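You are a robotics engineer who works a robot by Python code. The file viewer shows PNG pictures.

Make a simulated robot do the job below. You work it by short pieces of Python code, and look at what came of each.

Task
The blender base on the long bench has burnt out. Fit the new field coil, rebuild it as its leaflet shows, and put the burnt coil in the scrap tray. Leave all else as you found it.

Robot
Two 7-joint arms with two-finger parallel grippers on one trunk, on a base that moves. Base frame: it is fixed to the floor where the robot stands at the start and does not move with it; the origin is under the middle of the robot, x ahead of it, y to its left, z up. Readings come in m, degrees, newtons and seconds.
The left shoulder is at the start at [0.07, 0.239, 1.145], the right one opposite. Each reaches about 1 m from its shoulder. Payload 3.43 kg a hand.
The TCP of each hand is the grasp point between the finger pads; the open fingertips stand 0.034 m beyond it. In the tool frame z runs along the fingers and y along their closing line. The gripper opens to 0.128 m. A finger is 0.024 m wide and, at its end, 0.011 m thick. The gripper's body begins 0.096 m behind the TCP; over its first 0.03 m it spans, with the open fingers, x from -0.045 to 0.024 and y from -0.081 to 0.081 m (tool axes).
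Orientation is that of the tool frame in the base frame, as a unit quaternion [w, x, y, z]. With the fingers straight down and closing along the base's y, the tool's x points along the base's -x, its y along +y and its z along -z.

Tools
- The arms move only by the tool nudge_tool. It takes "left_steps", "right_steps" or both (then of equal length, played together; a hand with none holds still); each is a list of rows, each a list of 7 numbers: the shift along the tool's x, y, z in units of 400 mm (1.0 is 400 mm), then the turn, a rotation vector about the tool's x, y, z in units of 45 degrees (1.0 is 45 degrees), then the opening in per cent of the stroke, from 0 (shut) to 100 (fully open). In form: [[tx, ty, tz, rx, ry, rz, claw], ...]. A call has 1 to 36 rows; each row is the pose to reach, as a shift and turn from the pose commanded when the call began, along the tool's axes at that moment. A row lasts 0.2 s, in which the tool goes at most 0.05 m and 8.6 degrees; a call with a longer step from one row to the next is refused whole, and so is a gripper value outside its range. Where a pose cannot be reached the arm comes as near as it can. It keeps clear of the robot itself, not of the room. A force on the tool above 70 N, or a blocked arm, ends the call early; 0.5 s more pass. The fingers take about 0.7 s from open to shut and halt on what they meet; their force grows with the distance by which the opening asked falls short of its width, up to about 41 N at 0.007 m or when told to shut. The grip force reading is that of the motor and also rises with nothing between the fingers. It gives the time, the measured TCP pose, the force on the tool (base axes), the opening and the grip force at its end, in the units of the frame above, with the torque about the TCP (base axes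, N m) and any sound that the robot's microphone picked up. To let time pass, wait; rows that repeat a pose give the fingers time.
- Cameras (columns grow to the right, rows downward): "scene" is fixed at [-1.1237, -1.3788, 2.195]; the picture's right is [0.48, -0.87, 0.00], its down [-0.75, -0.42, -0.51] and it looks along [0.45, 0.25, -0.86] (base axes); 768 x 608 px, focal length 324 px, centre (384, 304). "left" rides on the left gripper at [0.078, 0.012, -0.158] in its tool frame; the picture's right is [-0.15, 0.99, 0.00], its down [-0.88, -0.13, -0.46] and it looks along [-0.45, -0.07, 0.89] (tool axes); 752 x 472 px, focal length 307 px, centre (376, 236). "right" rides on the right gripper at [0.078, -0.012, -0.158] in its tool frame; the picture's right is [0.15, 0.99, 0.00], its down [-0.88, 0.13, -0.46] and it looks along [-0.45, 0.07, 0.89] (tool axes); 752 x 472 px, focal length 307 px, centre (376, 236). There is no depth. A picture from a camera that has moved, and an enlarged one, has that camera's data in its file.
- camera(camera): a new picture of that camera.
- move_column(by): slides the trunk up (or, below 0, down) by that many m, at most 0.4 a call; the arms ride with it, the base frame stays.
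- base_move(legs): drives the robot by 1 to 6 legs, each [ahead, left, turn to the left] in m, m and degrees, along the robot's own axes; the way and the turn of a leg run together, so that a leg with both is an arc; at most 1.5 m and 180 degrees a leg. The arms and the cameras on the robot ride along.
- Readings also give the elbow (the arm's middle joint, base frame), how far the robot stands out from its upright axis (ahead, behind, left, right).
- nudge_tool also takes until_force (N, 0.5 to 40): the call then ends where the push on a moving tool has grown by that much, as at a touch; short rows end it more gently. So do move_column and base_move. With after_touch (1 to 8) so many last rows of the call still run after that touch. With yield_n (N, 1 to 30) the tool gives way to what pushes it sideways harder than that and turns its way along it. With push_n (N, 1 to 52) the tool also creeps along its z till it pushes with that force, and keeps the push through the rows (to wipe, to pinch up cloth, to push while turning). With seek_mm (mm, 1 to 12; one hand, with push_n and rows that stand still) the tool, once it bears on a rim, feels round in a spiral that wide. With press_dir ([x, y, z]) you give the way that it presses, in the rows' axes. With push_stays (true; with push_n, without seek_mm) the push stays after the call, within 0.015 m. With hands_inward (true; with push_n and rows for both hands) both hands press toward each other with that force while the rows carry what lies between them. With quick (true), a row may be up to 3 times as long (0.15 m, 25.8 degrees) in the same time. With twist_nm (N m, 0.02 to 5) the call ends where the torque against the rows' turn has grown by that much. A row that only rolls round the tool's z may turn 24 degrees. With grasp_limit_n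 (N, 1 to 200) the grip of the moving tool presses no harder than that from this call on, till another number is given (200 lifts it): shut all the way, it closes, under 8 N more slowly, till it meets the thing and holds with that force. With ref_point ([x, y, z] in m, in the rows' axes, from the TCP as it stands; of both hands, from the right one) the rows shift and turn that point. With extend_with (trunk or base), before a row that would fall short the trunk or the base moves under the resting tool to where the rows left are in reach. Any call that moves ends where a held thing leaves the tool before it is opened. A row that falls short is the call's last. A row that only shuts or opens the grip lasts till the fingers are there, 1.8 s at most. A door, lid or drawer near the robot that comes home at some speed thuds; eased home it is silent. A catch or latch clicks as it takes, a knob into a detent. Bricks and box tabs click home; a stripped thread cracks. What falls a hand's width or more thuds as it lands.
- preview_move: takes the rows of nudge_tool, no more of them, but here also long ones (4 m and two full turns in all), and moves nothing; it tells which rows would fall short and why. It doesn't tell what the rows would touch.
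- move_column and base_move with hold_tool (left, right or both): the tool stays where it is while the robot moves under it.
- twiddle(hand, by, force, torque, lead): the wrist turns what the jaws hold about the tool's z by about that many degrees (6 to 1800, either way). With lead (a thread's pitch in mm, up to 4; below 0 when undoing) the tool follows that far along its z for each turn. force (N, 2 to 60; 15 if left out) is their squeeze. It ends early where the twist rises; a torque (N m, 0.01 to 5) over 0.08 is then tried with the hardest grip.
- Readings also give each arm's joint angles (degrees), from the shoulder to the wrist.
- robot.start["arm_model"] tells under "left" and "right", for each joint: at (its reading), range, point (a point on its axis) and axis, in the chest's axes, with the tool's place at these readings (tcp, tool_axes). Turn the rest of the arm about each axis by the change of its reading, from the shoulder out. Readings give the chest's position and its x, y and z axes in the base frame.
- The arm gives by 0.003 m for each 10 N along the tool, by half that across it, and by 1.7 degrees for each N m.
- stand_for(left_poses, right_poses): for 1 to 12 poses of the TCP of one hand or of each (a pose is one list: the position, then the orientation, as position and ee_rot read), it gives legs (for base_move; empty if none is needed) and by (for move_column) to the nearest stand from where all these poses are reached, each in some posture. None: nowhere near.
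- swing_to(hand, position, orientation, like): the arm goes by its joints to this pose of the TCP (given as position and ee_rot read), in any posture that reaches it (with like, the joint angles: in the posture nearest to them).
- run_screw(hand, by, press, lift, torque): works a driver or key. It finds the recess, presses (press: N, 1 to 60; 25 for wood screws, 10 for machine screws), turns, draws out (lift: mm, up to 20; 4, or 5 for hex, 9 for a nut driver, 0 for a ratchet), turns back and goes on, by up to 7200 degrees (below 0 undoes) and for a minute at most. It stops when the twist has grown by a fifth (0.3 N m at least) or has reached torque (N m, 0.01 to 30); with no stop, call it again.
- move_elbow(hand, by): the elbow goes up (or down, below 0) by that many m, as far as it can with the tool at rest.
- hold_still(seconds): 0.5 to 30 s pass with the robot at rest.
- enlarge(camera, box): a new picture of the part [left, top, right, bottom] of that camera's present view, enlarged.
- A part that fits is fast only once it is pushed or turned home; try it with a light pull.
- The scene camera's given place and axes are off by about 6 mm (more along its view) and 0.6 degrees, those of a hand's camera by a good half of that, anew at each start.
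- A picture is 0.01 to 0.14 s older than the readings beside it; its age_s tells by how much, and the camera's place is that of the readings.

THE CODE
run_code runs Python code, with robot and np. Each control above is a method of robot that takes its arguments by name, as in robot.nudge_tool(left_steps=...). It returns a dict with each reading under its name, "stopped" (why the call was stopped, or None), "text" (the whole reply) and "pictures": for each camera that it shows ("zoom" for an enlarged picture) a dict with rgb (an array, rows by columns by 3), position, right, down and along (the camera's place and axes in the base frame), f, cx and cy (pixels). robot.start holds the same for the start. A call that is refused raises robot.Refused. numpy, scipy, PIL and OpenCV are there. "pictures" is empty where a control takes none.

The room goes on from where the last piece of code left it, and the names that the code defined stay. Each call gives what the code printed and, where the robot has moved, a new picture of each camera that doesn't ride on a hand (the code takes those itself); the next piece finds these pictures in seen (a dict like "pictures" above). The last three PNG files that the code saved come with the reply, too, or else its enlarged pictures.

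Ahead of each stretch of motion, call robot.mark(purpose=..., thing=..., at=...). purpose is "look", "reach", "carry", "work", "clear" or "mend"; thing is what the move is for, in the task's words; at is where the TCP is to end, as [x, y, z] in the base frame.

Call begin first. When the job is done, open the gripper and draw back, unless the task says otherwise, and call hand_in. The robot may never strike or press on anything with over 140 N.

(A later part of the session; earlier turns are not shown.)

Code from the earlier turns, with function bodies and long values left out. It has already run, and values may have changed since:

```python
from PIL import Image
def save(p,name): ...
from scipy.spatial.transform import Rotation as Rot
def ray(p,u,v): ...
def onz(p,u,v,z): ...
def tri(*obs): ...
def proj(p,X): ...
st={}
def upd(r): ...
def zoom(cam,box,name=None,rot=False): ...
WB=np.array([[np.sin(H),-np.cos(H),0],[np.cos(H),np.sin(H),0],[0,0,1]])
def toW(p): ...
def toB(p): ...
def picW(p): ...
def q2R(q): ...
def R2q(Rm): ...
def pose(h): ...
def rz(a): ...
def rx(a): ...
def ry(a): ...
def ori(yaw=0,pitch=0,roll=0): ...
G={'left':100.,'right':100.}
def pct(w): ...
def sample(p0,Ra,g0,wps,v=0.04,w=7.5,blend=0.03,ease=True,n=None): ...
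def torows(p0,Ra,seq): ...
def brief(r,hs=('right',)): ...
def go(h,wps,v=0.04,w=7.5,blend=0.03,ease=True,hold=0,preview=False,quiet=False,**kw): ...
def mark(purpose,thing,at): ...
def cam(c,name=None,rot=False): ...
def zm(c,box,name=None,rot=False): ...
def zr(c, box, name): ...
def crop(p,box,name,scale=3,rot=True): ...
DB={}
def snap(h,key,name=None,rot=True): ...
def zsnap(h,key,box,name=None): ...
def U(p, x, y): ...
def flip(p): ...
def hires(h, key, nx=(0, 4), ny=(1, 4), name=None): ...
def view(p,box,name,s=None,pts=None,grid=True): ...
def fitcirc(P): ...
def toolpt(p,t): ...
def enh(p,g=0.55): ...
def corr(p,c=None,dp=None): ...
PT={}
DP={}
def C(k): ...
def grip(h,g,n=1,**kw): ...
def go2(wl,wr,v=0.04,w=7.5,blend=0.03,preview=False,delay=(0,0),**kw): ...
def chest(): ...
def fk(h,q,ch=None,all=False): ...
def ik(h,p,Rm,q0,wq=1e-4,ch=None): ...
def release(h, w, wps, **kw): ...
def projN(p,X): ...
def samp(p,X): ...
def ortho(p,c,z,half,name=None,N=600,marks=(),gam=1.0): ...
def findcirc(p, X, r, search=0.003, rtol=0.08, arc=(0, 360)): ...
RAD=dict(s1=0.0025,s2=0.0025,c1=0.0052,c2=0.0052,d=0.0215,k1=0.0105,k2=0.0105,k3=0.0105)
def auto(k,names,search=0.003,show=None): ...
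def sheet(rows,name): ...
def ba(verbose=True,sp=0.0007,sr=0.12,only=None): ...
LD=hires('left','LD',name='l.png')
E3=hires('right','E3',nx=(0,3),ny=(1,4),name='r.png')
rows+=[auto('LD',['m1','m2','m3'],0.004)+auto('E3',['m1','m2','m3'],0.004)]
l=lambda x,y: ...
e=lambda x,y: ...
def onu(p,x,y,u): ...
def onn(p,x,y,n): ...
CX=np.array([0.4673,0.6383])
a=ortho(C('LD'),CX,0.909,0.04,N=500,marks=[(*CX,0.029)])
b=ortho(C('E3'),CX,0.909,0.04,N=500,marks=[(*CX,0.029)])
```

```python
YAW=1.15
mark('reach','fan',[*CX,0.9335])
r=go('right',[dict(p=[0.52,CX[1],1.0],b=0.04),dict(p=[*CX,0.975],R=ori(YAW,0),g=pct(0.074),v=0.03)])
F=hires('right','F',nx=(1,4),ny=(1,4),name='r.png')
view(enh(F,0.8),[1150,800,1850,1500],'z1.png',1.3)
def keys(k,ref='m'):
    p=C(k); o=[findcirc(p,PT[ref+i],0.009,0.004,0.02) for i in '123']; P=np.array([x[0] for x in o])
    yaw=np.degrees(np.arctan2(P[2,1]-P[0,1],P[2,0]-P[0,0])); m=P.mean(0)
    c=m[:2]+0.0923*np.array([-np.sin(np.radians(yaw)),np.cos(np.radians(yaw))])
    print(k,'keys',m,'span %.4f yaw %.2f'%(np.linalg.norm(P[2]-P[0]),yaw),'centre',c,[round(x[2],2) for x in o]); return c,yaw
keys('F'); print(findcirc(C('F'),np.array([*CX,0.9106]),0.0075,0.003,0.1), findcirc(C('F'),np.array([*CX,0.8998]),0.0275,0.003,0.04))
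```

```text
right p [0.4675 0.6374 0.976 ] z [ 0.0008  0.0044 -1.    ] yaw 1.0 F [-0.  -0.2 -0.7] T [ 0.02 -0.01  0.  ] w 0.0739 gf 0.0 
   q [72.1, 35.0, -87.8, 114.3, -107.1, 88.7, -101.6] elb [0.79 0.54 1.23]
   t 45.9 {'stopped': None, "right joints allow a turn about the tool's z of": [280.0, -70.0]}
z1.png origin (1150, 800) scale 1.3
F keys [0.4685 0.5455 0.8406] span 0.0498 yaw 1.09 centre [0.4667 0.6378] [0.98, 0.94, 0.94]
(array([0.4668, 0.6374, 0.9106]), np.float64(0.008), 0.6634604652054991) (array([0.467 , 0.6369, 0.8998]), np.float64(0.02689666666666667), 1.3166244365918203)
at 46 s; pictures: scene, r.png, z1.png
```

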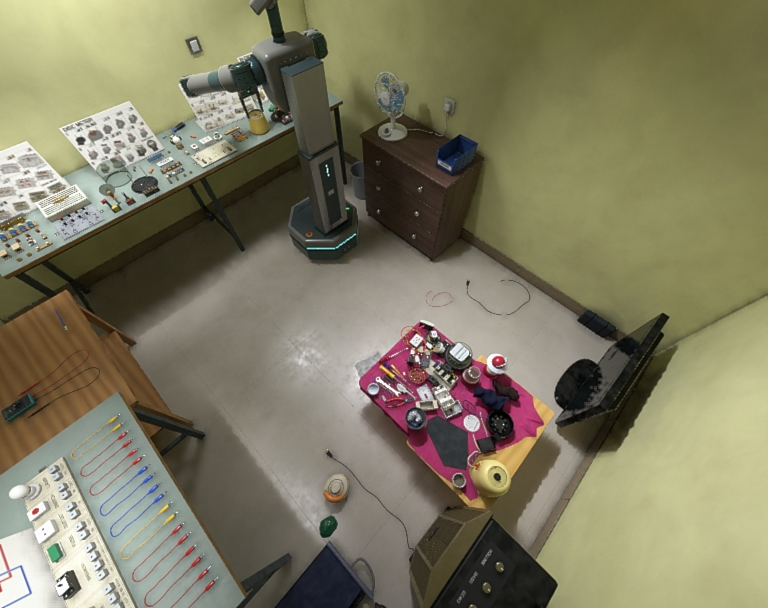

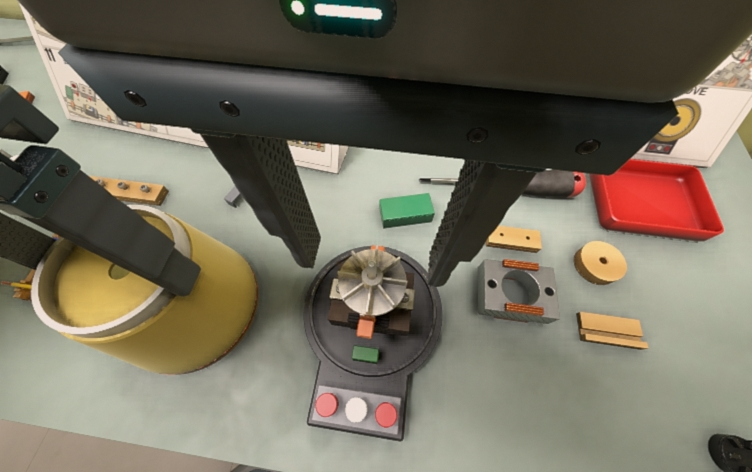

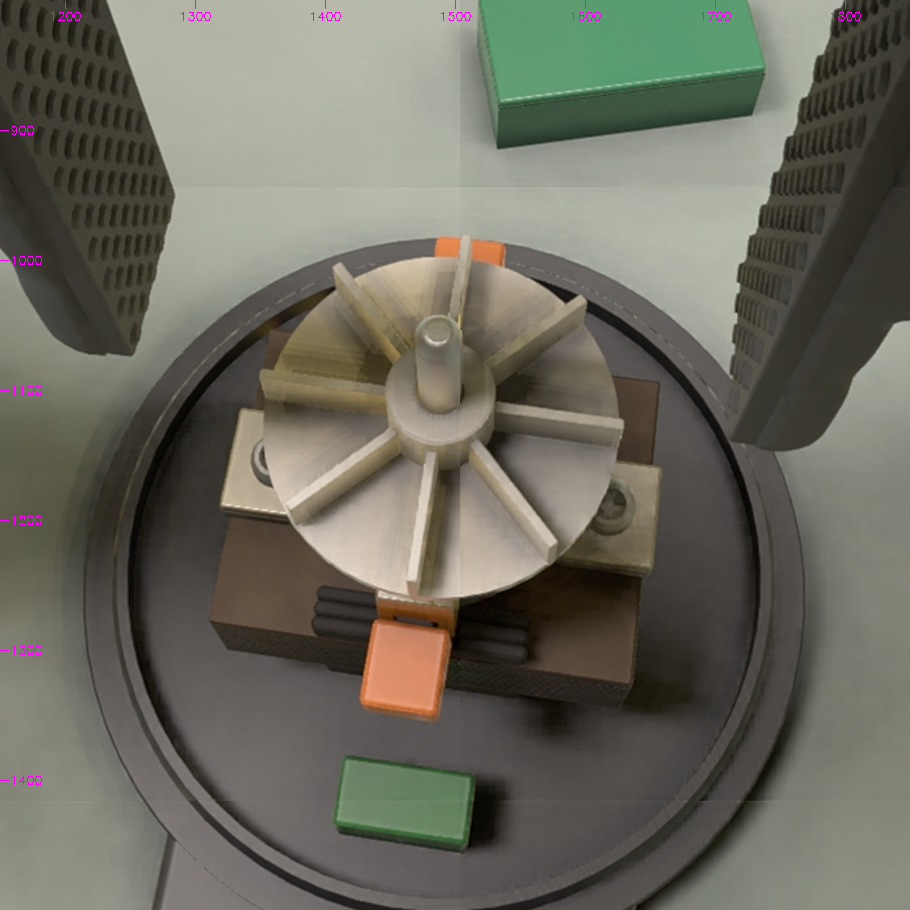

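```python
r=go('right',dict(p=[0.4669,0.6378,0.9325],R=ori(YAW,0),g=pct(0.068)),v=0.02)
r=grip('right',0)
P_fan=pose('right')
F1=hires('right','F1',nx=(1,3),ny=(2,4))
mark('work','fan',P_fan[0]+[0,0,0.012])
r=go('right',dict(p=P_fan[0]+[0,0,0.012]),v=0.004,until_force=20)
F2=hires('right','F2',nx=(1,3),ny=(2,4))
L1=hires('left','L1',nx=(2,4),ny=(1,3))
view(enh(F2,0.8),[1150,800,1850,1500],'z1.png',1)
view(enh(L1,0.75),[1900,500,2800,1350],'z2.png',1)
```

```text
right p [0.4677 0.6385 0.9311] z [ 0.0016 -0.0012 -1.    ] yaw 1.4 F [-0.3 -0.6  0.4] T [0.   0.   0.02] w 0.0679 gf 0.0 
   q [68.6, 34.3, -89.7, 111.2, -110.9, 85.5, -103.5] elb [0.79 0.53 1.21]
   t 47.4 {'stopped': None, "right joints allow a turn about the tool's z of": [290.0, -70.0]}
right p [0.4673 0.6389 0.931 ] z [ 0.0008 -0.0056 -1.    ] yaw 1.4 F [ 0.9 -1.2 -0.2] T [-0.01 -0.02 -0.04] w 0.053 gf 41.5 
   q [68.6, 34.2, -89.7, 111.0, -110.7, 85.6, -103.6] elb [0.79 0.53 1.21]
   t 48.6 {'stopped': None, 'left_mean force': [-0.49, -0.04, -0.81], 'right_mean force': [0.38, -0.22, -0.03], "right joints allow a turn about the tool's z of": [290.0, -70.0]}
right p [0.4674 0.6384 0.9433] z [ 0.0004 -0.0028 -1.    ] yaw 1.4 F [ 0.7  0.9 -0.1] T [ 0.02 -0.02 -0.01] w 0.053 gf 41.3 
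   q [69.5, 34.5, -89.1, 112.0, -109.7, 86.4, -103.2] elb [0.79 0.53 1.21]
   t 50.0 {'stopped': None, "right joints allow a turn about the tool's z of": [290.0, -70.0], 'heard': 'pop'}
z1.png origin (1150, 800) scale 1
z2.png origin (1900, 500) scale 1
at 50 s; pictures: scene, z1.png, z2.png
```

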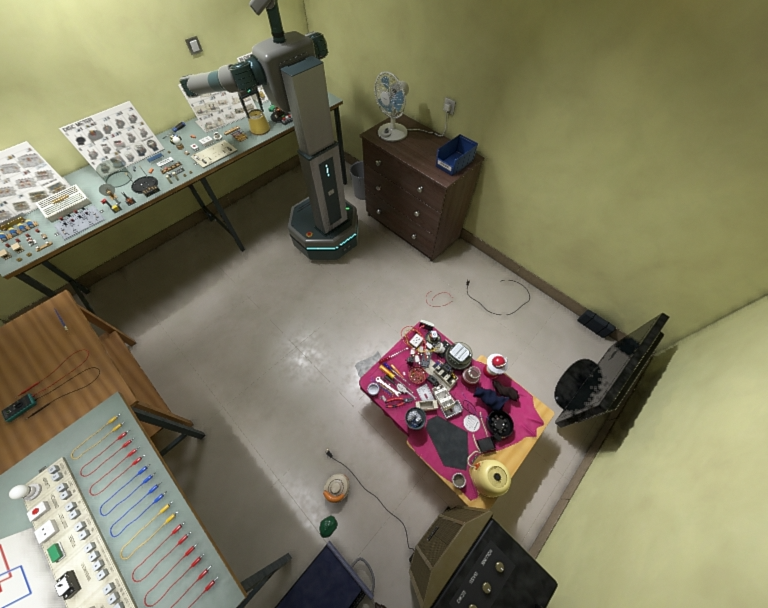

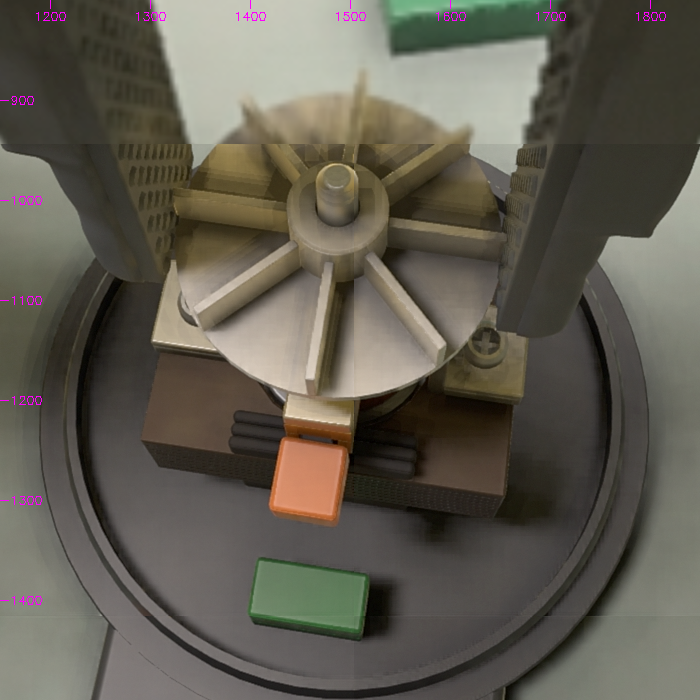

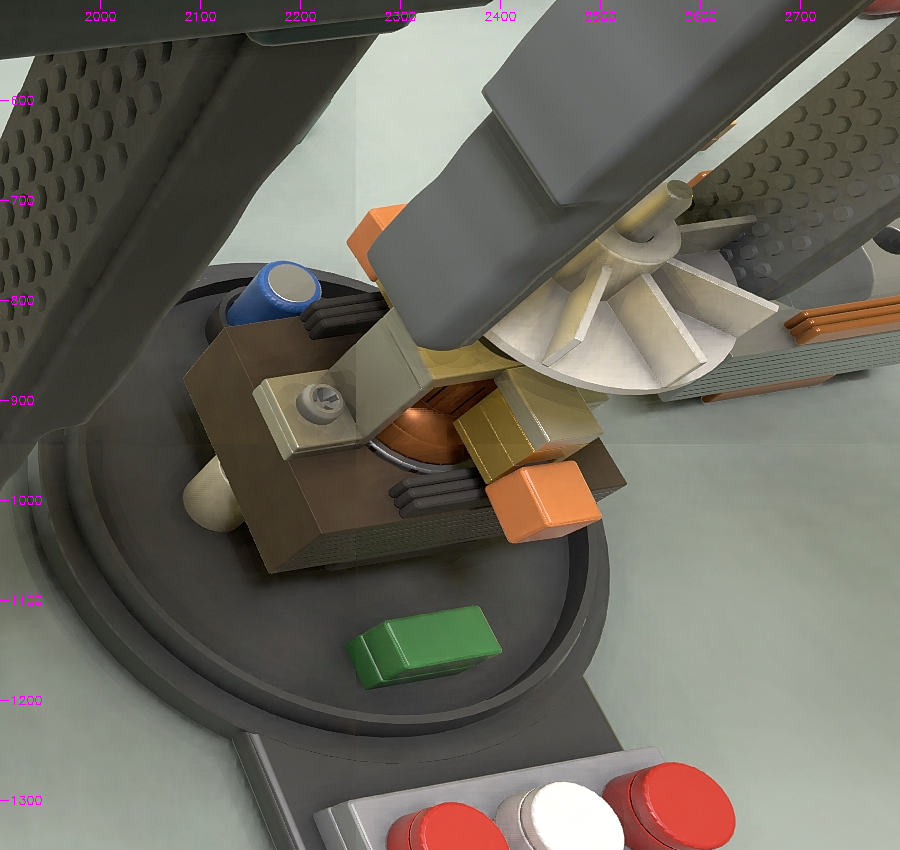

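```python
p,Rm=pose('right')
FB=np.array([0.712,0.565])
mark('carry','fan',[*FB,0.833])
r=go('right',[dict(p=[p[0],p[1],0.992],v=0.02,b=0.015),dict(p=[0.58,0.60,0.98],b=0.06),dict(p=[*FB,0.90],b=0.04),dict(p=[*FB,0.845],v=0.03)])
r=go('right',dict(p=[*FB,0.823]),v=0.003,until_force=2.5)
P_fan_bench=pose('right')
F3=hires('right','F3',nx=(1,3),ny=(2,3),name='r.png')
L2=hires('left','L2',nx=(2,4),ny=(1,3))
view(enh(L2,0.75),[2050,600,2650,1150],'z2.png',1.7)
```

```text
right p [0.7116 0.5627 0.8441] z [ 0.0008 -0.0056 -1.    ] yaw 1.4 F [ 0.2 -0.2 -0.2] T [ 0.01 -0.01  0.  ] w 0.053 gf 40.5 
   q [56.9, 64.5, -92.5, 114.2, -117.9, 67.3, -125.4] elb [0.95 0.37 1.23]
   t 53.8 {'stopped': None, "right joints allow a turn about the tool's z of": [310.0, -50.0]}
right p [0.7106 0.5672 0.8336] z [ 0.0008 -0.0056 -1.    ] yaw 1.4 F [ 0.4 -1.   1.3] T [-0.    0.01 -0.01] w 0.053 gf 41.6 
   q [56.1, 63.6, -92.6, 112.6, -118.4, 66.5, -125.7] elb [0.94 0.37 1.23]
   t 55.8 {'stopped': "stopped in row 7 (right hand): the force on the tool changed by as much as was asked; the commanded pose now lies on the row's line, as far along as the tool got", "right joints allow a turn about the tool's z of": [310.0, -50.0], 'stopped in row 7 (right hand)': "the force on the tool changed by as much as was asked; the commanded pose now lies on the row's line, as far along as the tool got"}
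z2.png origin (2050, 600) scale 1.7
at 56 s; pictures: scene, r.png, z2.png
```

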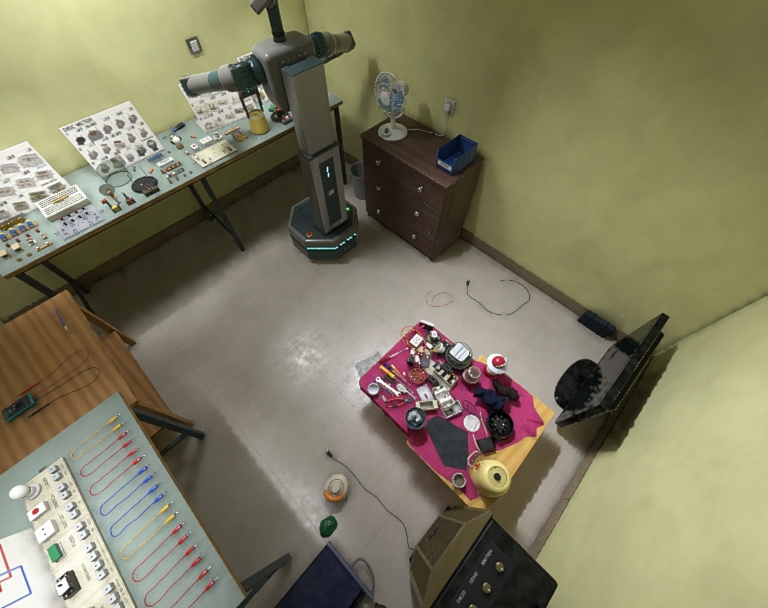

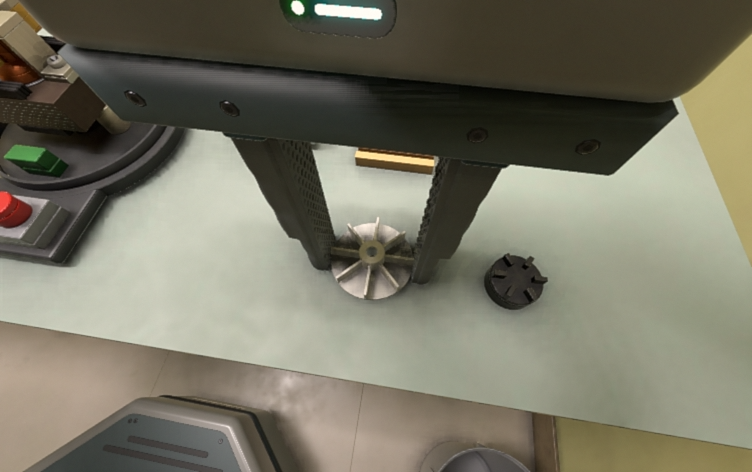

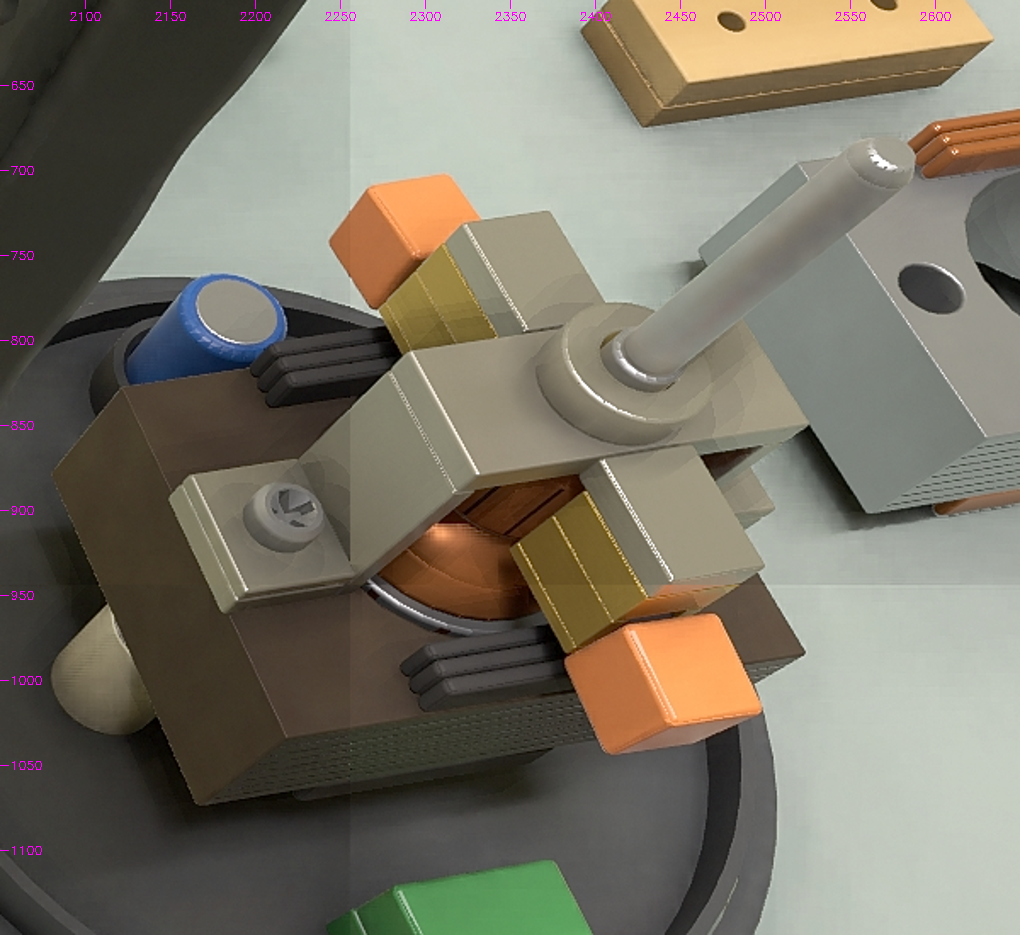

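```python
def keyc(p,ref):
    return np.mean([findcirc(p,PT[ref+i],0.009,0.004,0.02)[0] for i in '123'],0)
for a,b,ref,dz in(('C0','C1','k',0.008),('F1','F2','m',0.012)):
    pa=corr(DB[a]);pb=corr(DB[b]); ka=keyc(pa,ref); kb=keyc(pb,ref)
    pc=dict(pa); pc['rgb']=pb['rgb']; pc['position']=pa['position']+[0,0,dz]
    print(a,b,'by readings',((kb-ka)*1e3).round(2),'by command',((keyc(pc,ref)-ka)*1e3).round(2),'read shift',((DB[b]['tool'][0]-DB[a]['tool'][0])*1e3).round(2),'along',(DB[b]['along']-DB[a]['along'])*1e3)
for k in('F','F1','F2'): print(k,keyc(corr(DB[k]),'m'),DB[k]['tool'][0],DB[k]['along'])
for k in('LD','L1','L2'): print(k,keyc(corr(DB[k]),'m'),DB[k]['tool'][0],DB[k]['along'])
for k in('E','E2','E3'): print(k,findcirc(corr(DB[k]),PT['d'],0.0241,0.004,0.02)[0],DB[k]['tool'][0],DB[k]['position'],DB[k]['along'])
```

```text
C0 C1 by readings [0.85 0.33 0.  ] by command [ 0.87 -0.7   0.  ] read shift [-0.51  0.69  7.9 ] along [-3.8161  3.1761  1.9   ]
F1 F2 by readings [0.56 0.8  0.  ] by command [-0.02  0.47  0.  ] read shift [ 0.14 -0.48 12.3 ] along [-2.293   1.1144  0.8   ]
F [0.4685 0.5455 0.8406] [0.4675 0.6374 0.976 ] [-0.0734  0.4512 -0.8894]
F1 [0.468  0.5462 0.8406] [0.4673 0.6389 0.931 ] [-0.0758  0.4444 -0.8926]
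F2 [0.4686 0.5469 0.8406] [0.4674 0.6384 0.9433] [-0.0781  0.4456 -0.8918]
LD [0.4692 0.546  0.8406] [0.2742 0.6129 0.9431] [ 0.067   0.4498 -0.8907]
L1 [0.4711 0.5456 0.8406] [0.2741 0.612  0.9425] [ 0.0671  0.4495 -0.8908]
L2 [0.4703 0.5462 0.8406] [0.2738 0.6124 0.9444] [ 0.0672  0.448  -0.8915]
E [0.711  0.7326 0.8142] [0.6983 0.6303 1.0006] [0.7105 0.5518 1.1579] [-0.0687  0.4532 -0.8887]
E2 [0.7129 0.732  0.8142] [0.7001 0.6316 1.0003] [0.7136 0.5518 1.1579] [-0.0691  0.4516 -0.8896]
E3 [0.7131 0.732  0.8142] [0.6996 0.6298 0.9996] [0.7135 0.5518 1.1577] [-0.0693  0.4512 -0.8898]
at 56 s; pictures: none, as the robot has not moved
```

```python
def camR(p): return np.c_[p['right'],p['down'],p['along']]
FL=np.diag([-1.,-1,1]); MOUNT={}
def isflip(p): return (p['tool'][1].T@p['right'])[1]<0
for h in('left','right'):
    ts=[];Rs=[]
    for k,p in DB.items():
        if p['hand']!=h: continue
        t,Rm=p['tool']; ts.append(Rm.T@(p['position']-t)); Rs.append(Rm.T@camR(p)@(FL if isflip(p) else np.eye(3)))
    print(h,len(ts),np.mean(ts,0),np.std(ts,0)); m=Rot.from_matrix(np.array(Rs)); print(m.mean().as_matrix().T,np.degrees((m*m.mean().inv()).as_rotvec()).std(0))
    MOUNT[h]=(np.mean(ts,0),m.mean().as_matrix())
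# the two mounts mirror each other
Mm=np.diag([1.,-1,1]); tm=(MOUNT['right'][0]*13+Mm@MOUNT['left'][0]*6)/19; tm=0.5*tm+0.5*np.array([0.078,-0.012,-0.158])
Rr=Rot.from_matrix(np.array([MOUNT['right'][1],Mm@MOUNT['left'][1]@np.diag([-1.,1,1])])).mean([13,6]).as_matrix()
MOUNT['right']=(tm,Rr); MOUNT['left']=(Mm@tm,Mm@Rr@np.diag([-1.,1,1])); print(MOUNT)
def toolfrompic(p):
    t0,Rc=MOUNT[p['hand']]; Rm=camR(p)@(FL if isflip(p) else np.eye(3))@Rc.T; Rm=Rot.from_matrix(Rm).as_matrix(); return p['position']-Rm@t0,Rm
def settool(p,t,Rm):
    fl=isflip(p); t0,Rc=MOUNT[p['hand']]; M=Rm@Rc@(FL if fl else np.eye(3))
    p['position']=t+Rm@t0; p['right'],p['down'],p['along']=M.T.copy(); p['tool']=(np.array(t),np.array(Rm))
def rmix(Ra,Rb,k): return Rot.from_rotvec(k*Rot.from_matrix(Rb@Ra.T).as_rotvec()).as_matrix()@Ra
for k,p in DB.items():
    if p.get('fixed'): continue
    t2,R2=toolfrompic(p); t,Rm=p['tool']; p['raw']=(t,Rm,t2,R2); settool(p,(t+t2)/2,rmix(Rm,R2,0.5)); p['fixed']=True
DP.clear()
ba(sp=0.0005,sr=0.09)
```

```text
left 6 [ 0.0776  0.0119 -0.1575] [0.0007 0.0006 0.0009]
[[-0.1461  0.9893  0.0013]
 [-0.8807 -0.1295 -0.4556]
 [-0.4505 -0.0678  0.8902]] [0.1235 0.0377 0.0699]
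right 14 [ 0.0775 -0.0118 -0.1574] [0.0011 0.0008 0.0006]
[[ 0.1461  0.9893  0.0002]
 [-0.8804  0.1301 -0.456 ]
 [-0.4512  0.0664  0.89  ]] [0.0477 0.0801 0.058 ]
{'left': (array([ 0.0778,  0.0119, -0.1577]), array([[-0.1461, -0.8805, -0.451 ],
       [ 0.9893, -0.1299, -0.0668],
       [ 0.0003, -0.4559,  0.89  ]])), 'right': (array([ 0.0778, -0.0119, -0.1577]), array([[ 0.1461, -0.8805, -0.451 ],
       [ 0.9893,  0.1299,  0.0668],
       [-0.0003, -0.4559,  0.89  ]]))}
left cal mm [ 4.86 -0.87 -3.64] deg [ 0.04 -0.17 -0.1 ] sd [0.66 0.53 1.  ] [0.12 0.15 0.08]
right cal mm [ 0.27 -1.89  1.71] deg [ 0.09  0.02 -0.02] sd [0.67 0.37 1.16] [0.1  0.13 0.07]
finger [-0.45  0.75  0.07] rms 0.45 max 2.4
  A [-0.76 -0.21 -0.2 ] [-0.01  0.07  0.03]
  B [0.13 0.16 0.4 ] [ 0.02 -0.01 -0.01]
  C0 [-0.11 -0.16  0.11] [-0.02  0.01 -0.02]
  C1 [-0.47 -0.4  -0.01] [-0.03  0.03 -0.03]
  E [ 0.89 -0.43 -0.05] [-0.03 -0.08 -0.  ]
  E3 [ 0.02  0.09 -0.11] [-0. -0. -0.]
  LA [-0.14 -0.07  0.06] [0.01 0.01 0.03]
  LB [ 0.16  0.34 -0.17] [ 0.03 -0.    0.02]
  LD [0.17 0.17 0.13] [ 0.01 -0.04  0.03]
  a [ 0.14  0.52 -0.14] [ 0.06 -0.01  0.03]
  s1 [0.602  0.7485 0.8117]
  s2 [0.632  0.7489 0.8119]
  c1 [0.5844 0.6784 0.83  ]
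  c2 [0.6414 0.6798 0.83  ]
  d [0.7122 0.7323 0.8154]
  cp [0.4686 0.6377 0.9368]
  k1 [0.4454 0.5457 0.8408]
  k2 [0.4704 0.5461 0.8411]
  k3 [0.4954 0.5466 0.8409]
  g1 [0.6832 0.6713 0.8076]
  g2 [0.7439 0.6442 0.8094]
  cc1 [0.5765 0.7049 0.8294]
  cc2 [0.6481 0.7068 0.8297]
  m1 [0.4439 0.5455 0.8411]
  m2 [0.469  0.546  0.8413]
  m3 [0.4941 0.5465 0.8415]
at 56 s; pictures: none, as the robot has not moved
```

```python
EST={}
SP,SR=0.0007,0.10
def reading(h): return toW(st[h+'_position']), WB@q2R(st[h+'_ee_rot'])
def est_reset(h):
    p,Rm=reading(h); EST[h]=dict(p=p,R=Rm,Pp=np.eye(3)*SP**2,Pr=SR**2,lastpic=None)
def est_meas(h,p,Rm):
    e=EST[h]; K=e['Pp']@np.linalg.inv(e['Pp']+np.eye(3)*SP**2); e['p']=e['p']+K@(p-e['p']); e['Pp']=(np.eye(3)-K)@e['Pp']
    k=e['Pr']/(e['Pr']+SR**2); e['R']=rmix(e['R'],Rm,k); e['Pr']*=1-k
def pose(h): return EST[h]['p'].copy(),EST[h]['R'].copy()
def force(h): return toW(st[h+'_ft_force'])
def nudge(seqs,**kw):
    args={h+'_steps':torows(*pose(h),s) for h,s in seqs.items()}
    r=upd(robot.nudge_tool(**args,**kw))
    soft=any(k in kw for k in('yield_n','push_n','seek_mm','after_touch','twist_nm','extend_with'))
    for h in('left','right'):
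        e=EST[h]; pm,Rr=reading(h)
        if h in seqs:
            s=seqs[h]; P=np.array([e['p']]+[x[0] for x in s]); G[h]=s[-1][2]
            if soft or (r['stopped'] and 'as much as was asked' not in r['stopped']): est_reset(h); continue
            if r['stopped']:
                best=None
                for i in range(len(s)):
                    d=P[i+1]-P[i]; L=d@d
                    if L<1e-12: continue
                    t=np.clip((pm-P[i])@d/L,0,1); q=P[i]+t*d; dd=np.linalg.norm(q-pm)
                    if best is None or dd<best[0]: best=(dd,q,d/np.sqrt(L),s[i][1])
                if best is None: est_reset(h); continue
                e['p']=best[1]; e['R']=best[3]; e['Pp']=e['Pp']+np.outer(best[2],best[2])*0.003**2+np.eye(3)*0.0002**2
            else:
                dist=np.linalg.norm(P[-1]-P[0]); ang=np.degrees(Rot.from_matrix(s[-1][1]@e['R'].T).magnitude())
                e['p']=P[-1].copy(); e['R']=s[-1][1].copy(); e['Pp']=e['Pp']+np.eye(3)*(0.0001+0.003*dist+0.00001*ang)**2; e['Pr']+=(0.015+0.003*ang+0.15*dist)**2
            if np.linalg.norm(pm-e['p'])>0.005: print('!! reading far from command',pm-e['p'])
            if np.linalg.norm(force(h))<4: est_meas(h,pm,Rr)
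        else:
            e['Pp']=e['Pp']+np.eye(3)*0.0002**2
            if np.linalg.norm(force(h))<4: est_meas(h,pm,Rr)
    return r
def brief(r,hs=('right',)):
    for h in hs:
        p,Rm=pose(h); pm,_=reading(h)
        print(h,'p',p,'rd',((pm-p)*1e3).round(1),'z',Rm[:,2],'yaw %.1f'%np.degrees(np.arctan2(-Rm[1,1],-Rm[0,1])),'F',force(h).round(1),'T',toW(st[h+'_wrist_torque']).round(2),'w',st[h+'_gripper_width'],'gf',st[h+'_grasp_force'],'\n   q',st[h+'_joint angles'],'elb',toW(st[h+'_elbow']).round(2))
    known=('clock','trunk travel left (down, up)','robot x, y, heading','stands out','chest position','chest axes','text','pictures')
    ex={k:v for k,v in r.items() if k not in known and not k.startswith('stopped in') and 'joints allow' not in k and not any(k==h+'_'+s for h in('left','right') for s in('position','ee_rot','ft_force','wrist_torque','gripper_width','grasp_force','joint angles','elbow'))}
    print('   t',r.get('clock'),ex)
def go(h,wps,v=0.04,w=7.5,blend=0.03,ease=True,hold=0,preview=False,quiet=False,**kw):
    if isinstance(wps,dict): wps=[wps]
    p0,Ra=pose(h)
    seq=sample(p0,Ra,G[h],wps,v,w,blend,ease); seq+= [seq[-1]]*hold
    assert len(seq)<=36,len(seq)
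    if preview: print(len(seq),robot.preview_move(**{h+'_steps':torows(p0,Ra,seq)})['text']);return
    r=nudge({h:seq},**kw)
    if not quiet: brief(r,(h,))
    return r
def grip(h,g,n=1,**kw):
    r=nudge({h:[(*pose(h),float(g))]*n},**kw); brief(r,(h,)); return r
def release(h,wd,wps,**kw):
    p0,Ra=pose(h); g=pct(wd)
    if isinstance(wps,dict): wps=[wps]
    sk={k:kw.pop(k) for k in('v','w','blend') if k in kw}
    seq=[(p0,Ra,g)]+sample(p0,Ra,g,wps,**sk); assert len(seq)<=36,len(seq)
    r=nudge({h:seq},**kw); brief(r,(h,)); return r
def go2(wl,wr,v=0.04,w=7.5,blend=0.03,preview=False,delay=(0,0),opens=(None,None),**kw):
    sq={}
    for h,wp,dl,op in(('left',wl,delay[0],opens[0]),('right',wr,delay[1],opens[1])):
        if isinstance(wp,dict): wp=[wp]
        p0,Ra=pose(h); g=G[h] if op is None else pct(op); sq[h]=[(p0,Ra,g)]*dl+sample(p0,Ra,g,wp,v,w,blend)
    n=max(len(s) for s in sq.values()); assert n<=36,n
    for h in sq: sq[h]+=[sq[h][-1]]*(n-len(sq[h]))
    if preview: print(n,robot.preview_move(**{h+'_steps':torows(*pose(h),sq[h]) for h in sq})['text']); return
    r=nudge(sq,**kw); brief(r,('left','right')); return r
_hires=hires
def shot(h,key,nx=(0,4),ny=(1,4),name=None):
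    p=_hires(h,key,nx,ny,name); t2,R2=toolfrompic(p); e=EST[h]
    if (e['lastpic'] is None or np.linalg.norm(e['lastpic']-t2)>1e-5) and np.linalg.norm(force(h))<4: est_meas(h,t2,R2)
    e['lastpic']=t2; p['raw']=(*reading(h),t2,R2); settool(p,*pose(h)); p['fixed']=True; p['w']=st[h+'_gripper_width']; DP.pop(key,None)
    return p
for h in('left','right'): est_reset(h)
est_meas('right',*DB['F3']['raw'][2:]); est_meas('left',*DB['L2']['raw'][2:]); est_meas('left',*DB['L1']['raw'][:2])
print(pose('right')[0],pose('left')[0])
ims=[ortho(C(k),[0.713,0.657],0.808,0.04,N=500) for k in('A','B','E3','LD')]
sheet([ims[:2],ims[2:]],'z1.png')
```

```text
[0.7107 0.5669 0.8333] [0.2743 0.6122 0.9431]
at 56 s; pictures: z1.png
```

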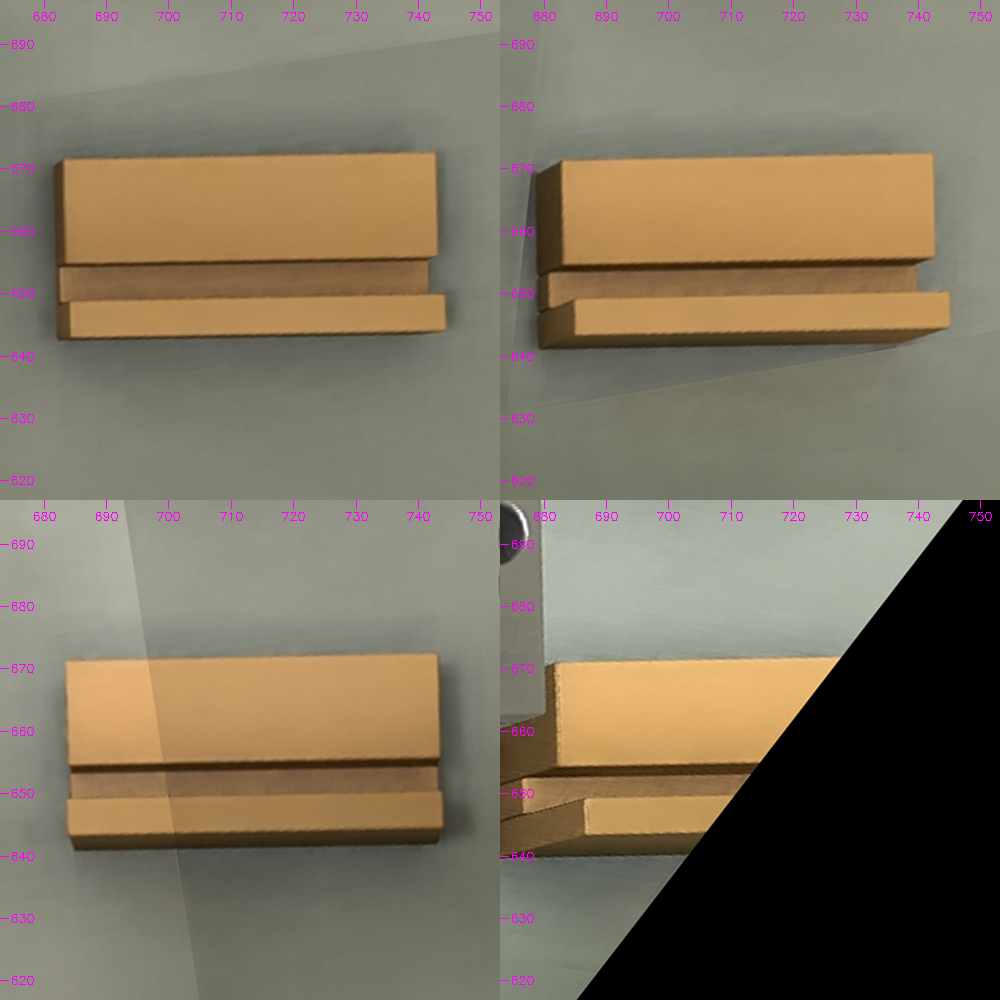

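```python
P_fan_bench=pose('right')
def bpt(a,b,z,c=None,yaw=None):
    c=CX if c is None else c; yaw=YAW if yaw is None else yaw
    return np.array([*c,0])+rz(yaw)@np.array([a,b,z])
CX,YAW=keys('L2')
CX=np.array([0.4675,0.6384]);YAW=1.15
p,Rm=pose('right')
mark('clear','fan',p+[0,0,0.05])
mark('reach','front brush',bpt(0,-0.0413,0.9045))
r=release('right',0.068,[dict(p=p+[0,0,0.075],b=0.04,v=0.03),dict(p=[0.56,0.585,0.965],b=0.05),dict(p=bpt(0,-0.0413,0.945),R=ori(YAW,0),g=pct(0.026),v=0.035)])
Gv=shot('right','G',nx=(1,4),ny=(1,4),name='r.png')
view(enh(Gv,0.8),[1150,600,1850,1300],'z1.png',1.4)
keys('G');
```

```text
L2 keys [0.4694 0.5458 0.8413] span 0.0499 yaw 1.03 centre [0.4677 0.6381] [0.88, 1.14, 0.99]
right p [0.4685 0.5965 0.9454] rd [ 0.1 -0.3  0.2] z [ 0.0016  0.0022 -1.    ] yaw 1.2 F [-0.5 -0.4 -0.6] T [-0.01 -0.01  0.  ] w 0.026 gf 0.1 
   q [66.8, 36.0, -88.1, 119.7, -112.6, 89.1, -97.5] elb [0.8  0.52 1.2 ]
   t 59.7 {'stopped': None}
z1.png origin (1150, 600) scale 1.4
G keys [0.4688 0.5466 0.8413] span 0.0500 yaw 1.09 centre [0.467  0.6388] [0.92, 0.94, 0.86]
at 60 s; pictures: scene, r.png, z1.png
```

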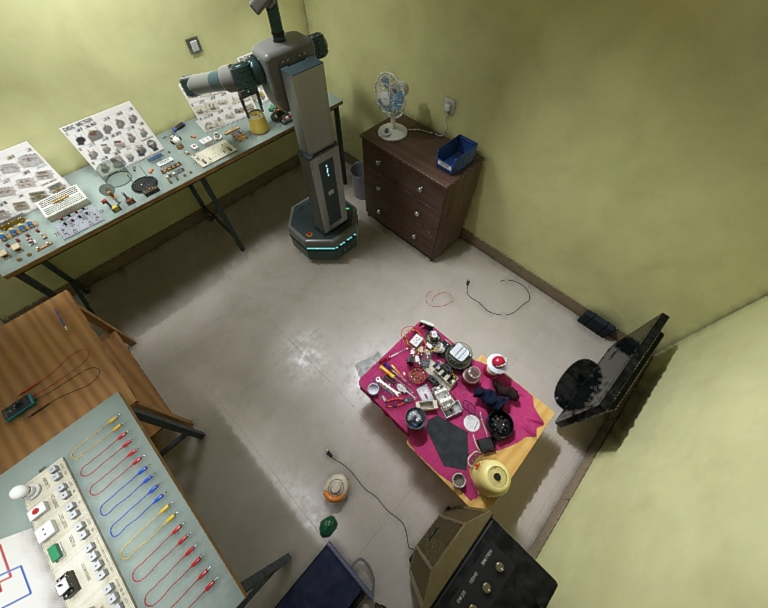

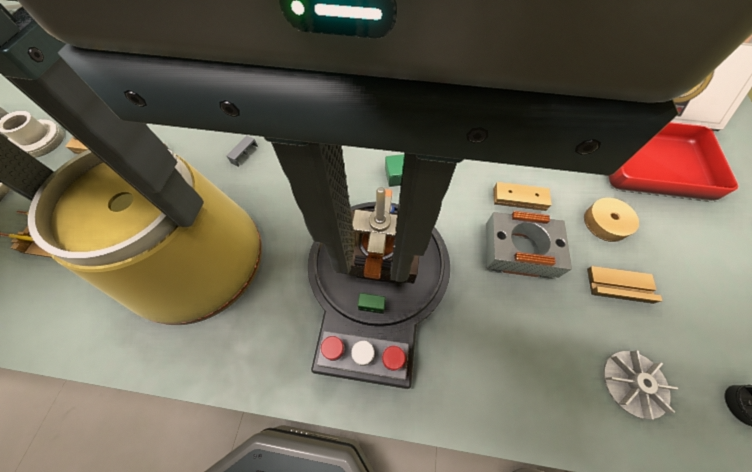

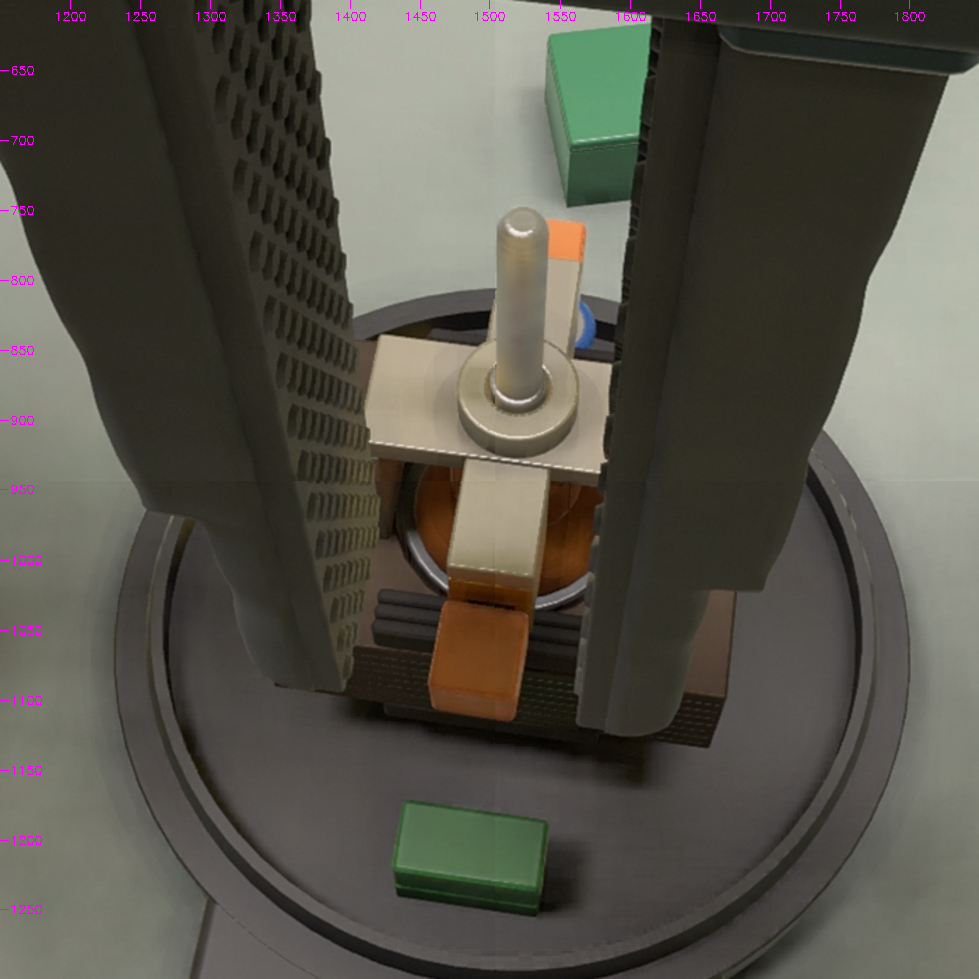

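```python
l=lambda x,y:(C('L2'),2050+x/1.7,600+y/1.7); g=lambda x,y:(C('G'),1150+x/1.4,600+y/1.4)
for n,o in dict(shaft=(l(884,157),g(523,222)),br_bl=(l(412,352),g(379,335)),br_fl=(l(478,476),g(369,444)),arm_fl=(l(674,581),g(448,567)),arm_fr=(l(763,565),g(537,574)),cap_bl=(l(626,624),g(443,602)),cap_br=(l(720,614),g(530,612)),cap_fr=(l(762,712),g(519,711)),cap_fl=(l(670,722),g(429,701)),collar=(l(640,361),g(518,389))).items():
    print(n,tri(*o))
for n,o in dict(cap_bot_f=l(607,753),cap_bot_b=l(564,660),brass_bot_f=l(572,652),brass_mid=l(607,628),brass_top=l(645,598),brass_bot_b=l(511,546)).items(): print(n,onu(*o,0.4618))
Image.fromarray(ortho(C('G'),[0.468,0.61],0.880,0.018,N=700,gam=0.7)).save('z1.png')
```

```text
shaft (array([0.4668, 0.638 , 0.9345]), [0.0002637498304729726, 0.0002637498304729771])
br_bl (array([0.4454, 0.646 , 0.8914]), [0.00017894065840575897, 0.00017894065840579464])
br_fl (array([0.4472, 0.6293, 0.8894]), [0.00022262258992698133, 0.00022262258992685946])
arm_fl (array([0.4617, 0.6119, 0.8911]), [0.00014424291028188995, 0.00014424291028189846])
arm_fr (array([0.4736, 0.6129, 0.8905]), [0.00042962563935060864, 0.00042962563935063693])
cap_bl (array([0.4611, 0.6105, 0.8826]), [1.1334112226046383e-05, 1.133411222620783e-05])
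cap_br (array([0.4731, 0.6107, 0.8824]), [0.00046966656068336837, 0.00046966656068329925])
cap_fr (array([0.4739, 0.5981, 0.8796]), [0.0003238899870669035, 0.00032388998706688634])
cap_fl (array([0.4617, 0.5977, 0.8804]), [0.0008462476365397744, 0.0008462476365398829])
collar (array([0.4669, 0.6377, 0.8967]), [1.6083688584096628e-05, 1.608368858384833e-05])
cap_bot_f [0.4618 0.5991 0.8697]
cap_bot_b [0.4618 0.6113 0.8705]
brass_bot_f [0.4618 0.6116 0.8723]
brass_mid [0.4618 0.6117 0.8789]
brass_top [0.4618 0.6121 0.8861]
brass_bot_b [0.4618 0.627  0.8715]
at 60 s; pictures: z1.png
```

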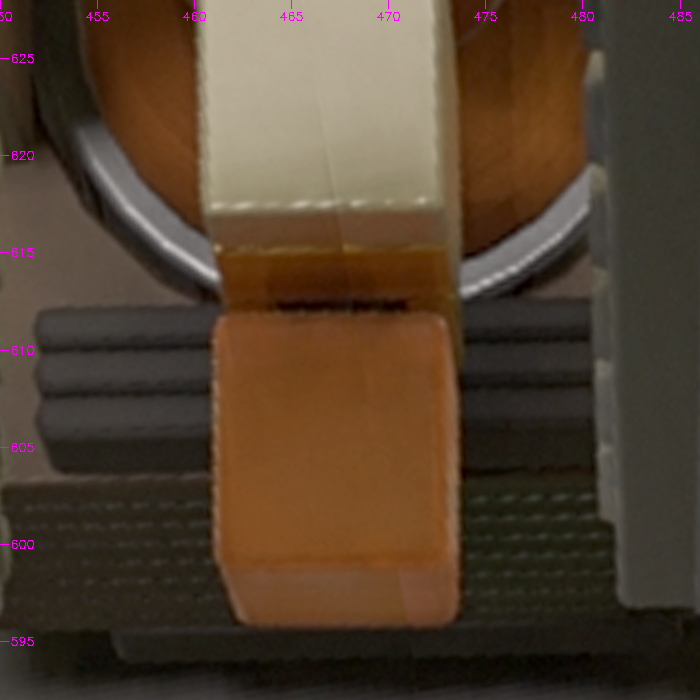

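```python
r=go('right',dict(p=[0.4674,0.597,0.9055],R=ori(YAW,0),g=pct(0.024)),v=0.02)
r=grip('right',0)
P_b1=pose('right')
G1=shot('right','G1',nx=(1,3),ny=(1,4))
dn=rz(YAW)@np.array([0,1.,0]); du=rz(YAW)@np.array([1.,0,0])
mark('work','front brush',P_b1[0]-dn*0.024)
r=go('right',dict(p=P_b1[0]-dn*0.008),v=0.003,until_force=9)
G2=shot('right','G2',nx=(1,3),ny=(1,4))
view(enh(G1,0.7),[1300,750,1700,1150],'z1.png',2);view(enh(G2,0.7),[1300,750,1700,1150],'z2.png',2)
keys('G1');keys('G2');
```

```text
right p [0.4677 0.5967 0.9054] rd [ 0.7 -0.6 -0.2] z [ 0.0003  0.0004 -1.    ] yaw 1.1 F [-0.3  0.6 -0.8] T [-0.02 -0.02  0.  ] w 0.0242 gf 0.1 
   q [63.6, 35.5, -90.0, 116.7, -116.5, 86.2, -98.6] elb [0.8  0.52 1.18]
   t 61.1 {'stopped': None}
right p [0.4678 0.5966 0.9053] rd [ 0.2 -0.3 -0.3] z [ 0.0006  0.0001 -1.    ] yaw 1.0 F [0.7 0.4 0.8] T [-0.04 -0.01 -0.05] w 0.0108 gf 40.6 
   q [63.5, 35.4, -89.9, 116.6, -116.3, 86.2, -98.6] elb [0.8  0.52 1.18]
   t 61.7 {'stopped': None, 'left_mean force': [-0.26, -0.4, -0.45], 'right_mean force': [-0.04, 0.1, 0.02]}
right p [0.468  0.5884 0.9055] rd [-0.1 -0.6  1. ] z [ 0.0008  0.0003 -1.    ] yaw 1.0 F [-0.4 -0.1  0.1] T [-0.03 -0.01  0.  ] w 0.0108 gf 41.5 
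   q [63.2, 35.7, -90.1, 117.9, -116.8, 86.5, -97.6] elb [0.8  0.51 1.18]
   t 63.2 {'stopped': None}
z1.png origin (1300, 750) scale 2
z2.png origin (1300, 750) scale 2
G1 keys [0.4695 0.5469 0.8413] span 0.0499 yaw 1.28 centre [0.4674 0.6392] [0.97, 0.91, 0.91]
G2 keys [0.4688 0.5463 0.8413] span 0.0500 yaw 1.18 centre [0.4669 0.6386] [0.94, 0.92, 0.89]
at 63 s; pictures: scene, z1.png, z2.png
```

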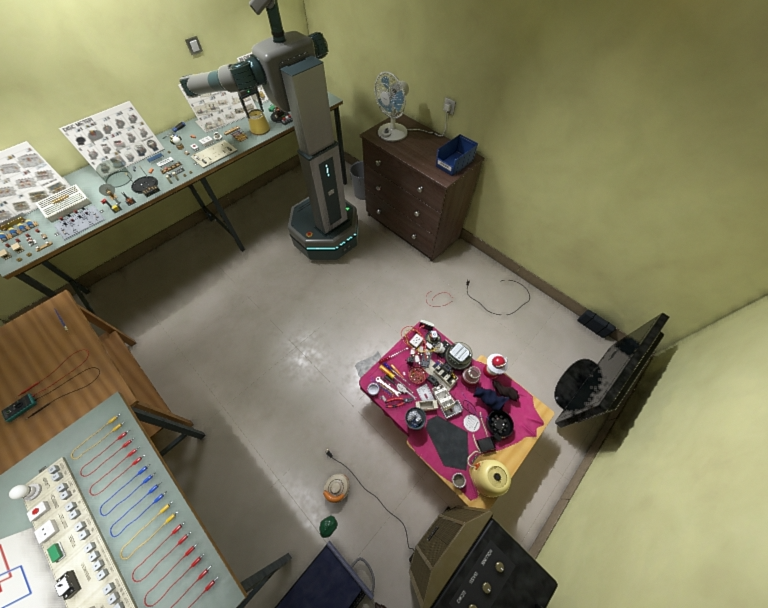

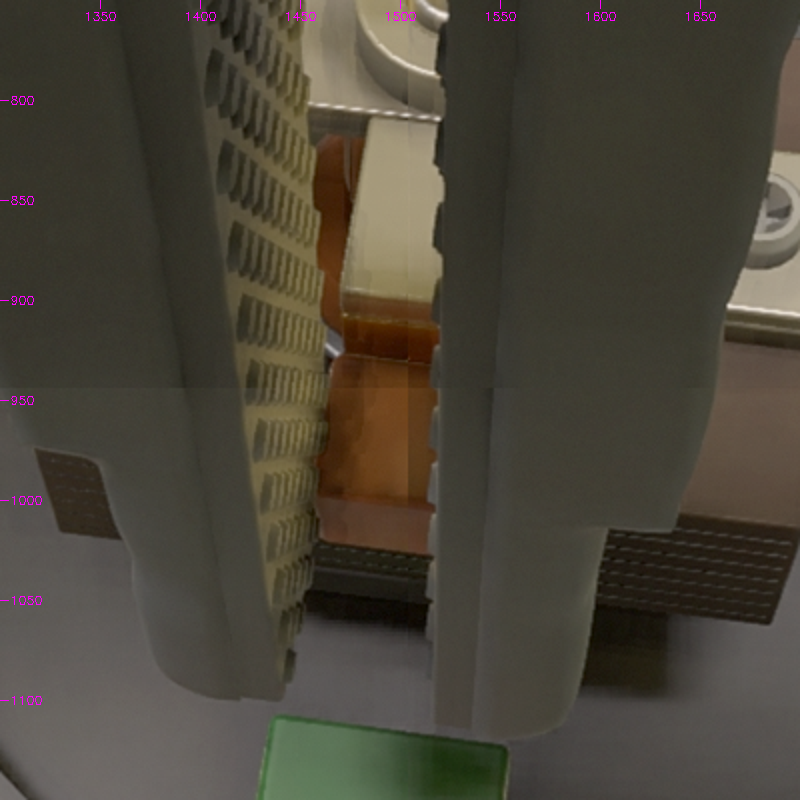

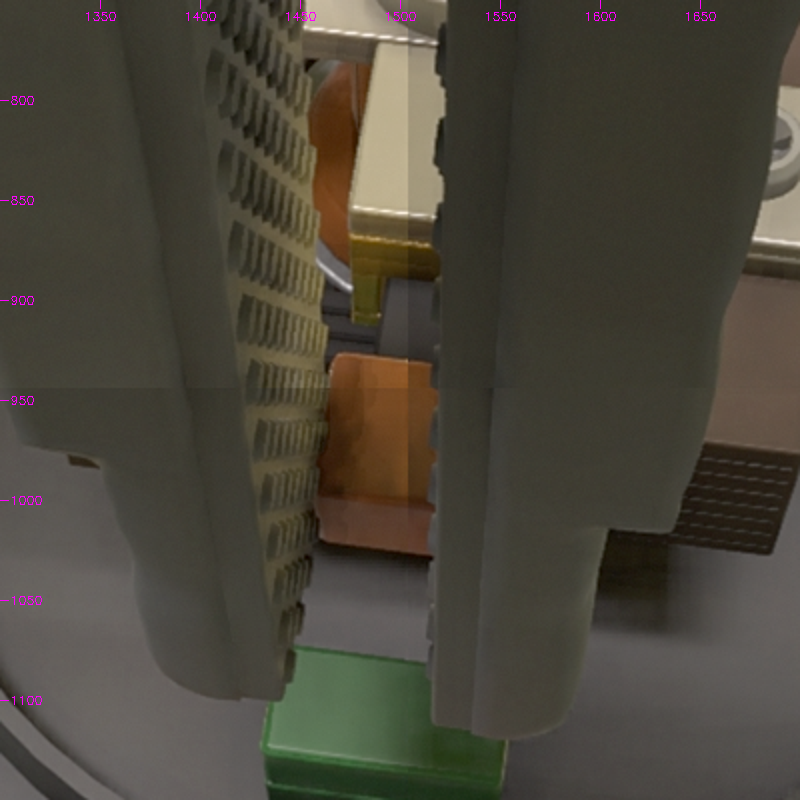

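```python
r=go('right',dict(p=P_b1[0]-dn*0.027),v=0.008)
G3=shot('right','G3',nx=(1,3),ny=(1,4))
L3=shot('left','L3',nx=(2,4),ny=(1,4))
view(enh(G3,0.7),[1300,700,1700,1150],'z1.png',2);view(enh(L3,0.7),[2200,750,2750,1300],'z2.png',1.7)
```

```text
right p [0.4685 0.5695 0.9053] rd [ 0.6 -0.1  0. ] z [ 0.0007  0.0004 -1.    ] yaw 0.9 F [ 0.8 -0.1 -0.1] T [-0.    0.01 -0.03] w 0.0108 gf 41.2 
   q [62.5, 36.3, -90.6, 120.9, -117.9, 87.1, -95.2] elb [0.8  0.51 1.18]
   t 64.3 {'stopped': None}
z1.png origin (1300, 700) scale 2
z2.png origin (2200, 750) scale 1.7
at 64 s; pictures: scene, z1.png, z2.png
```

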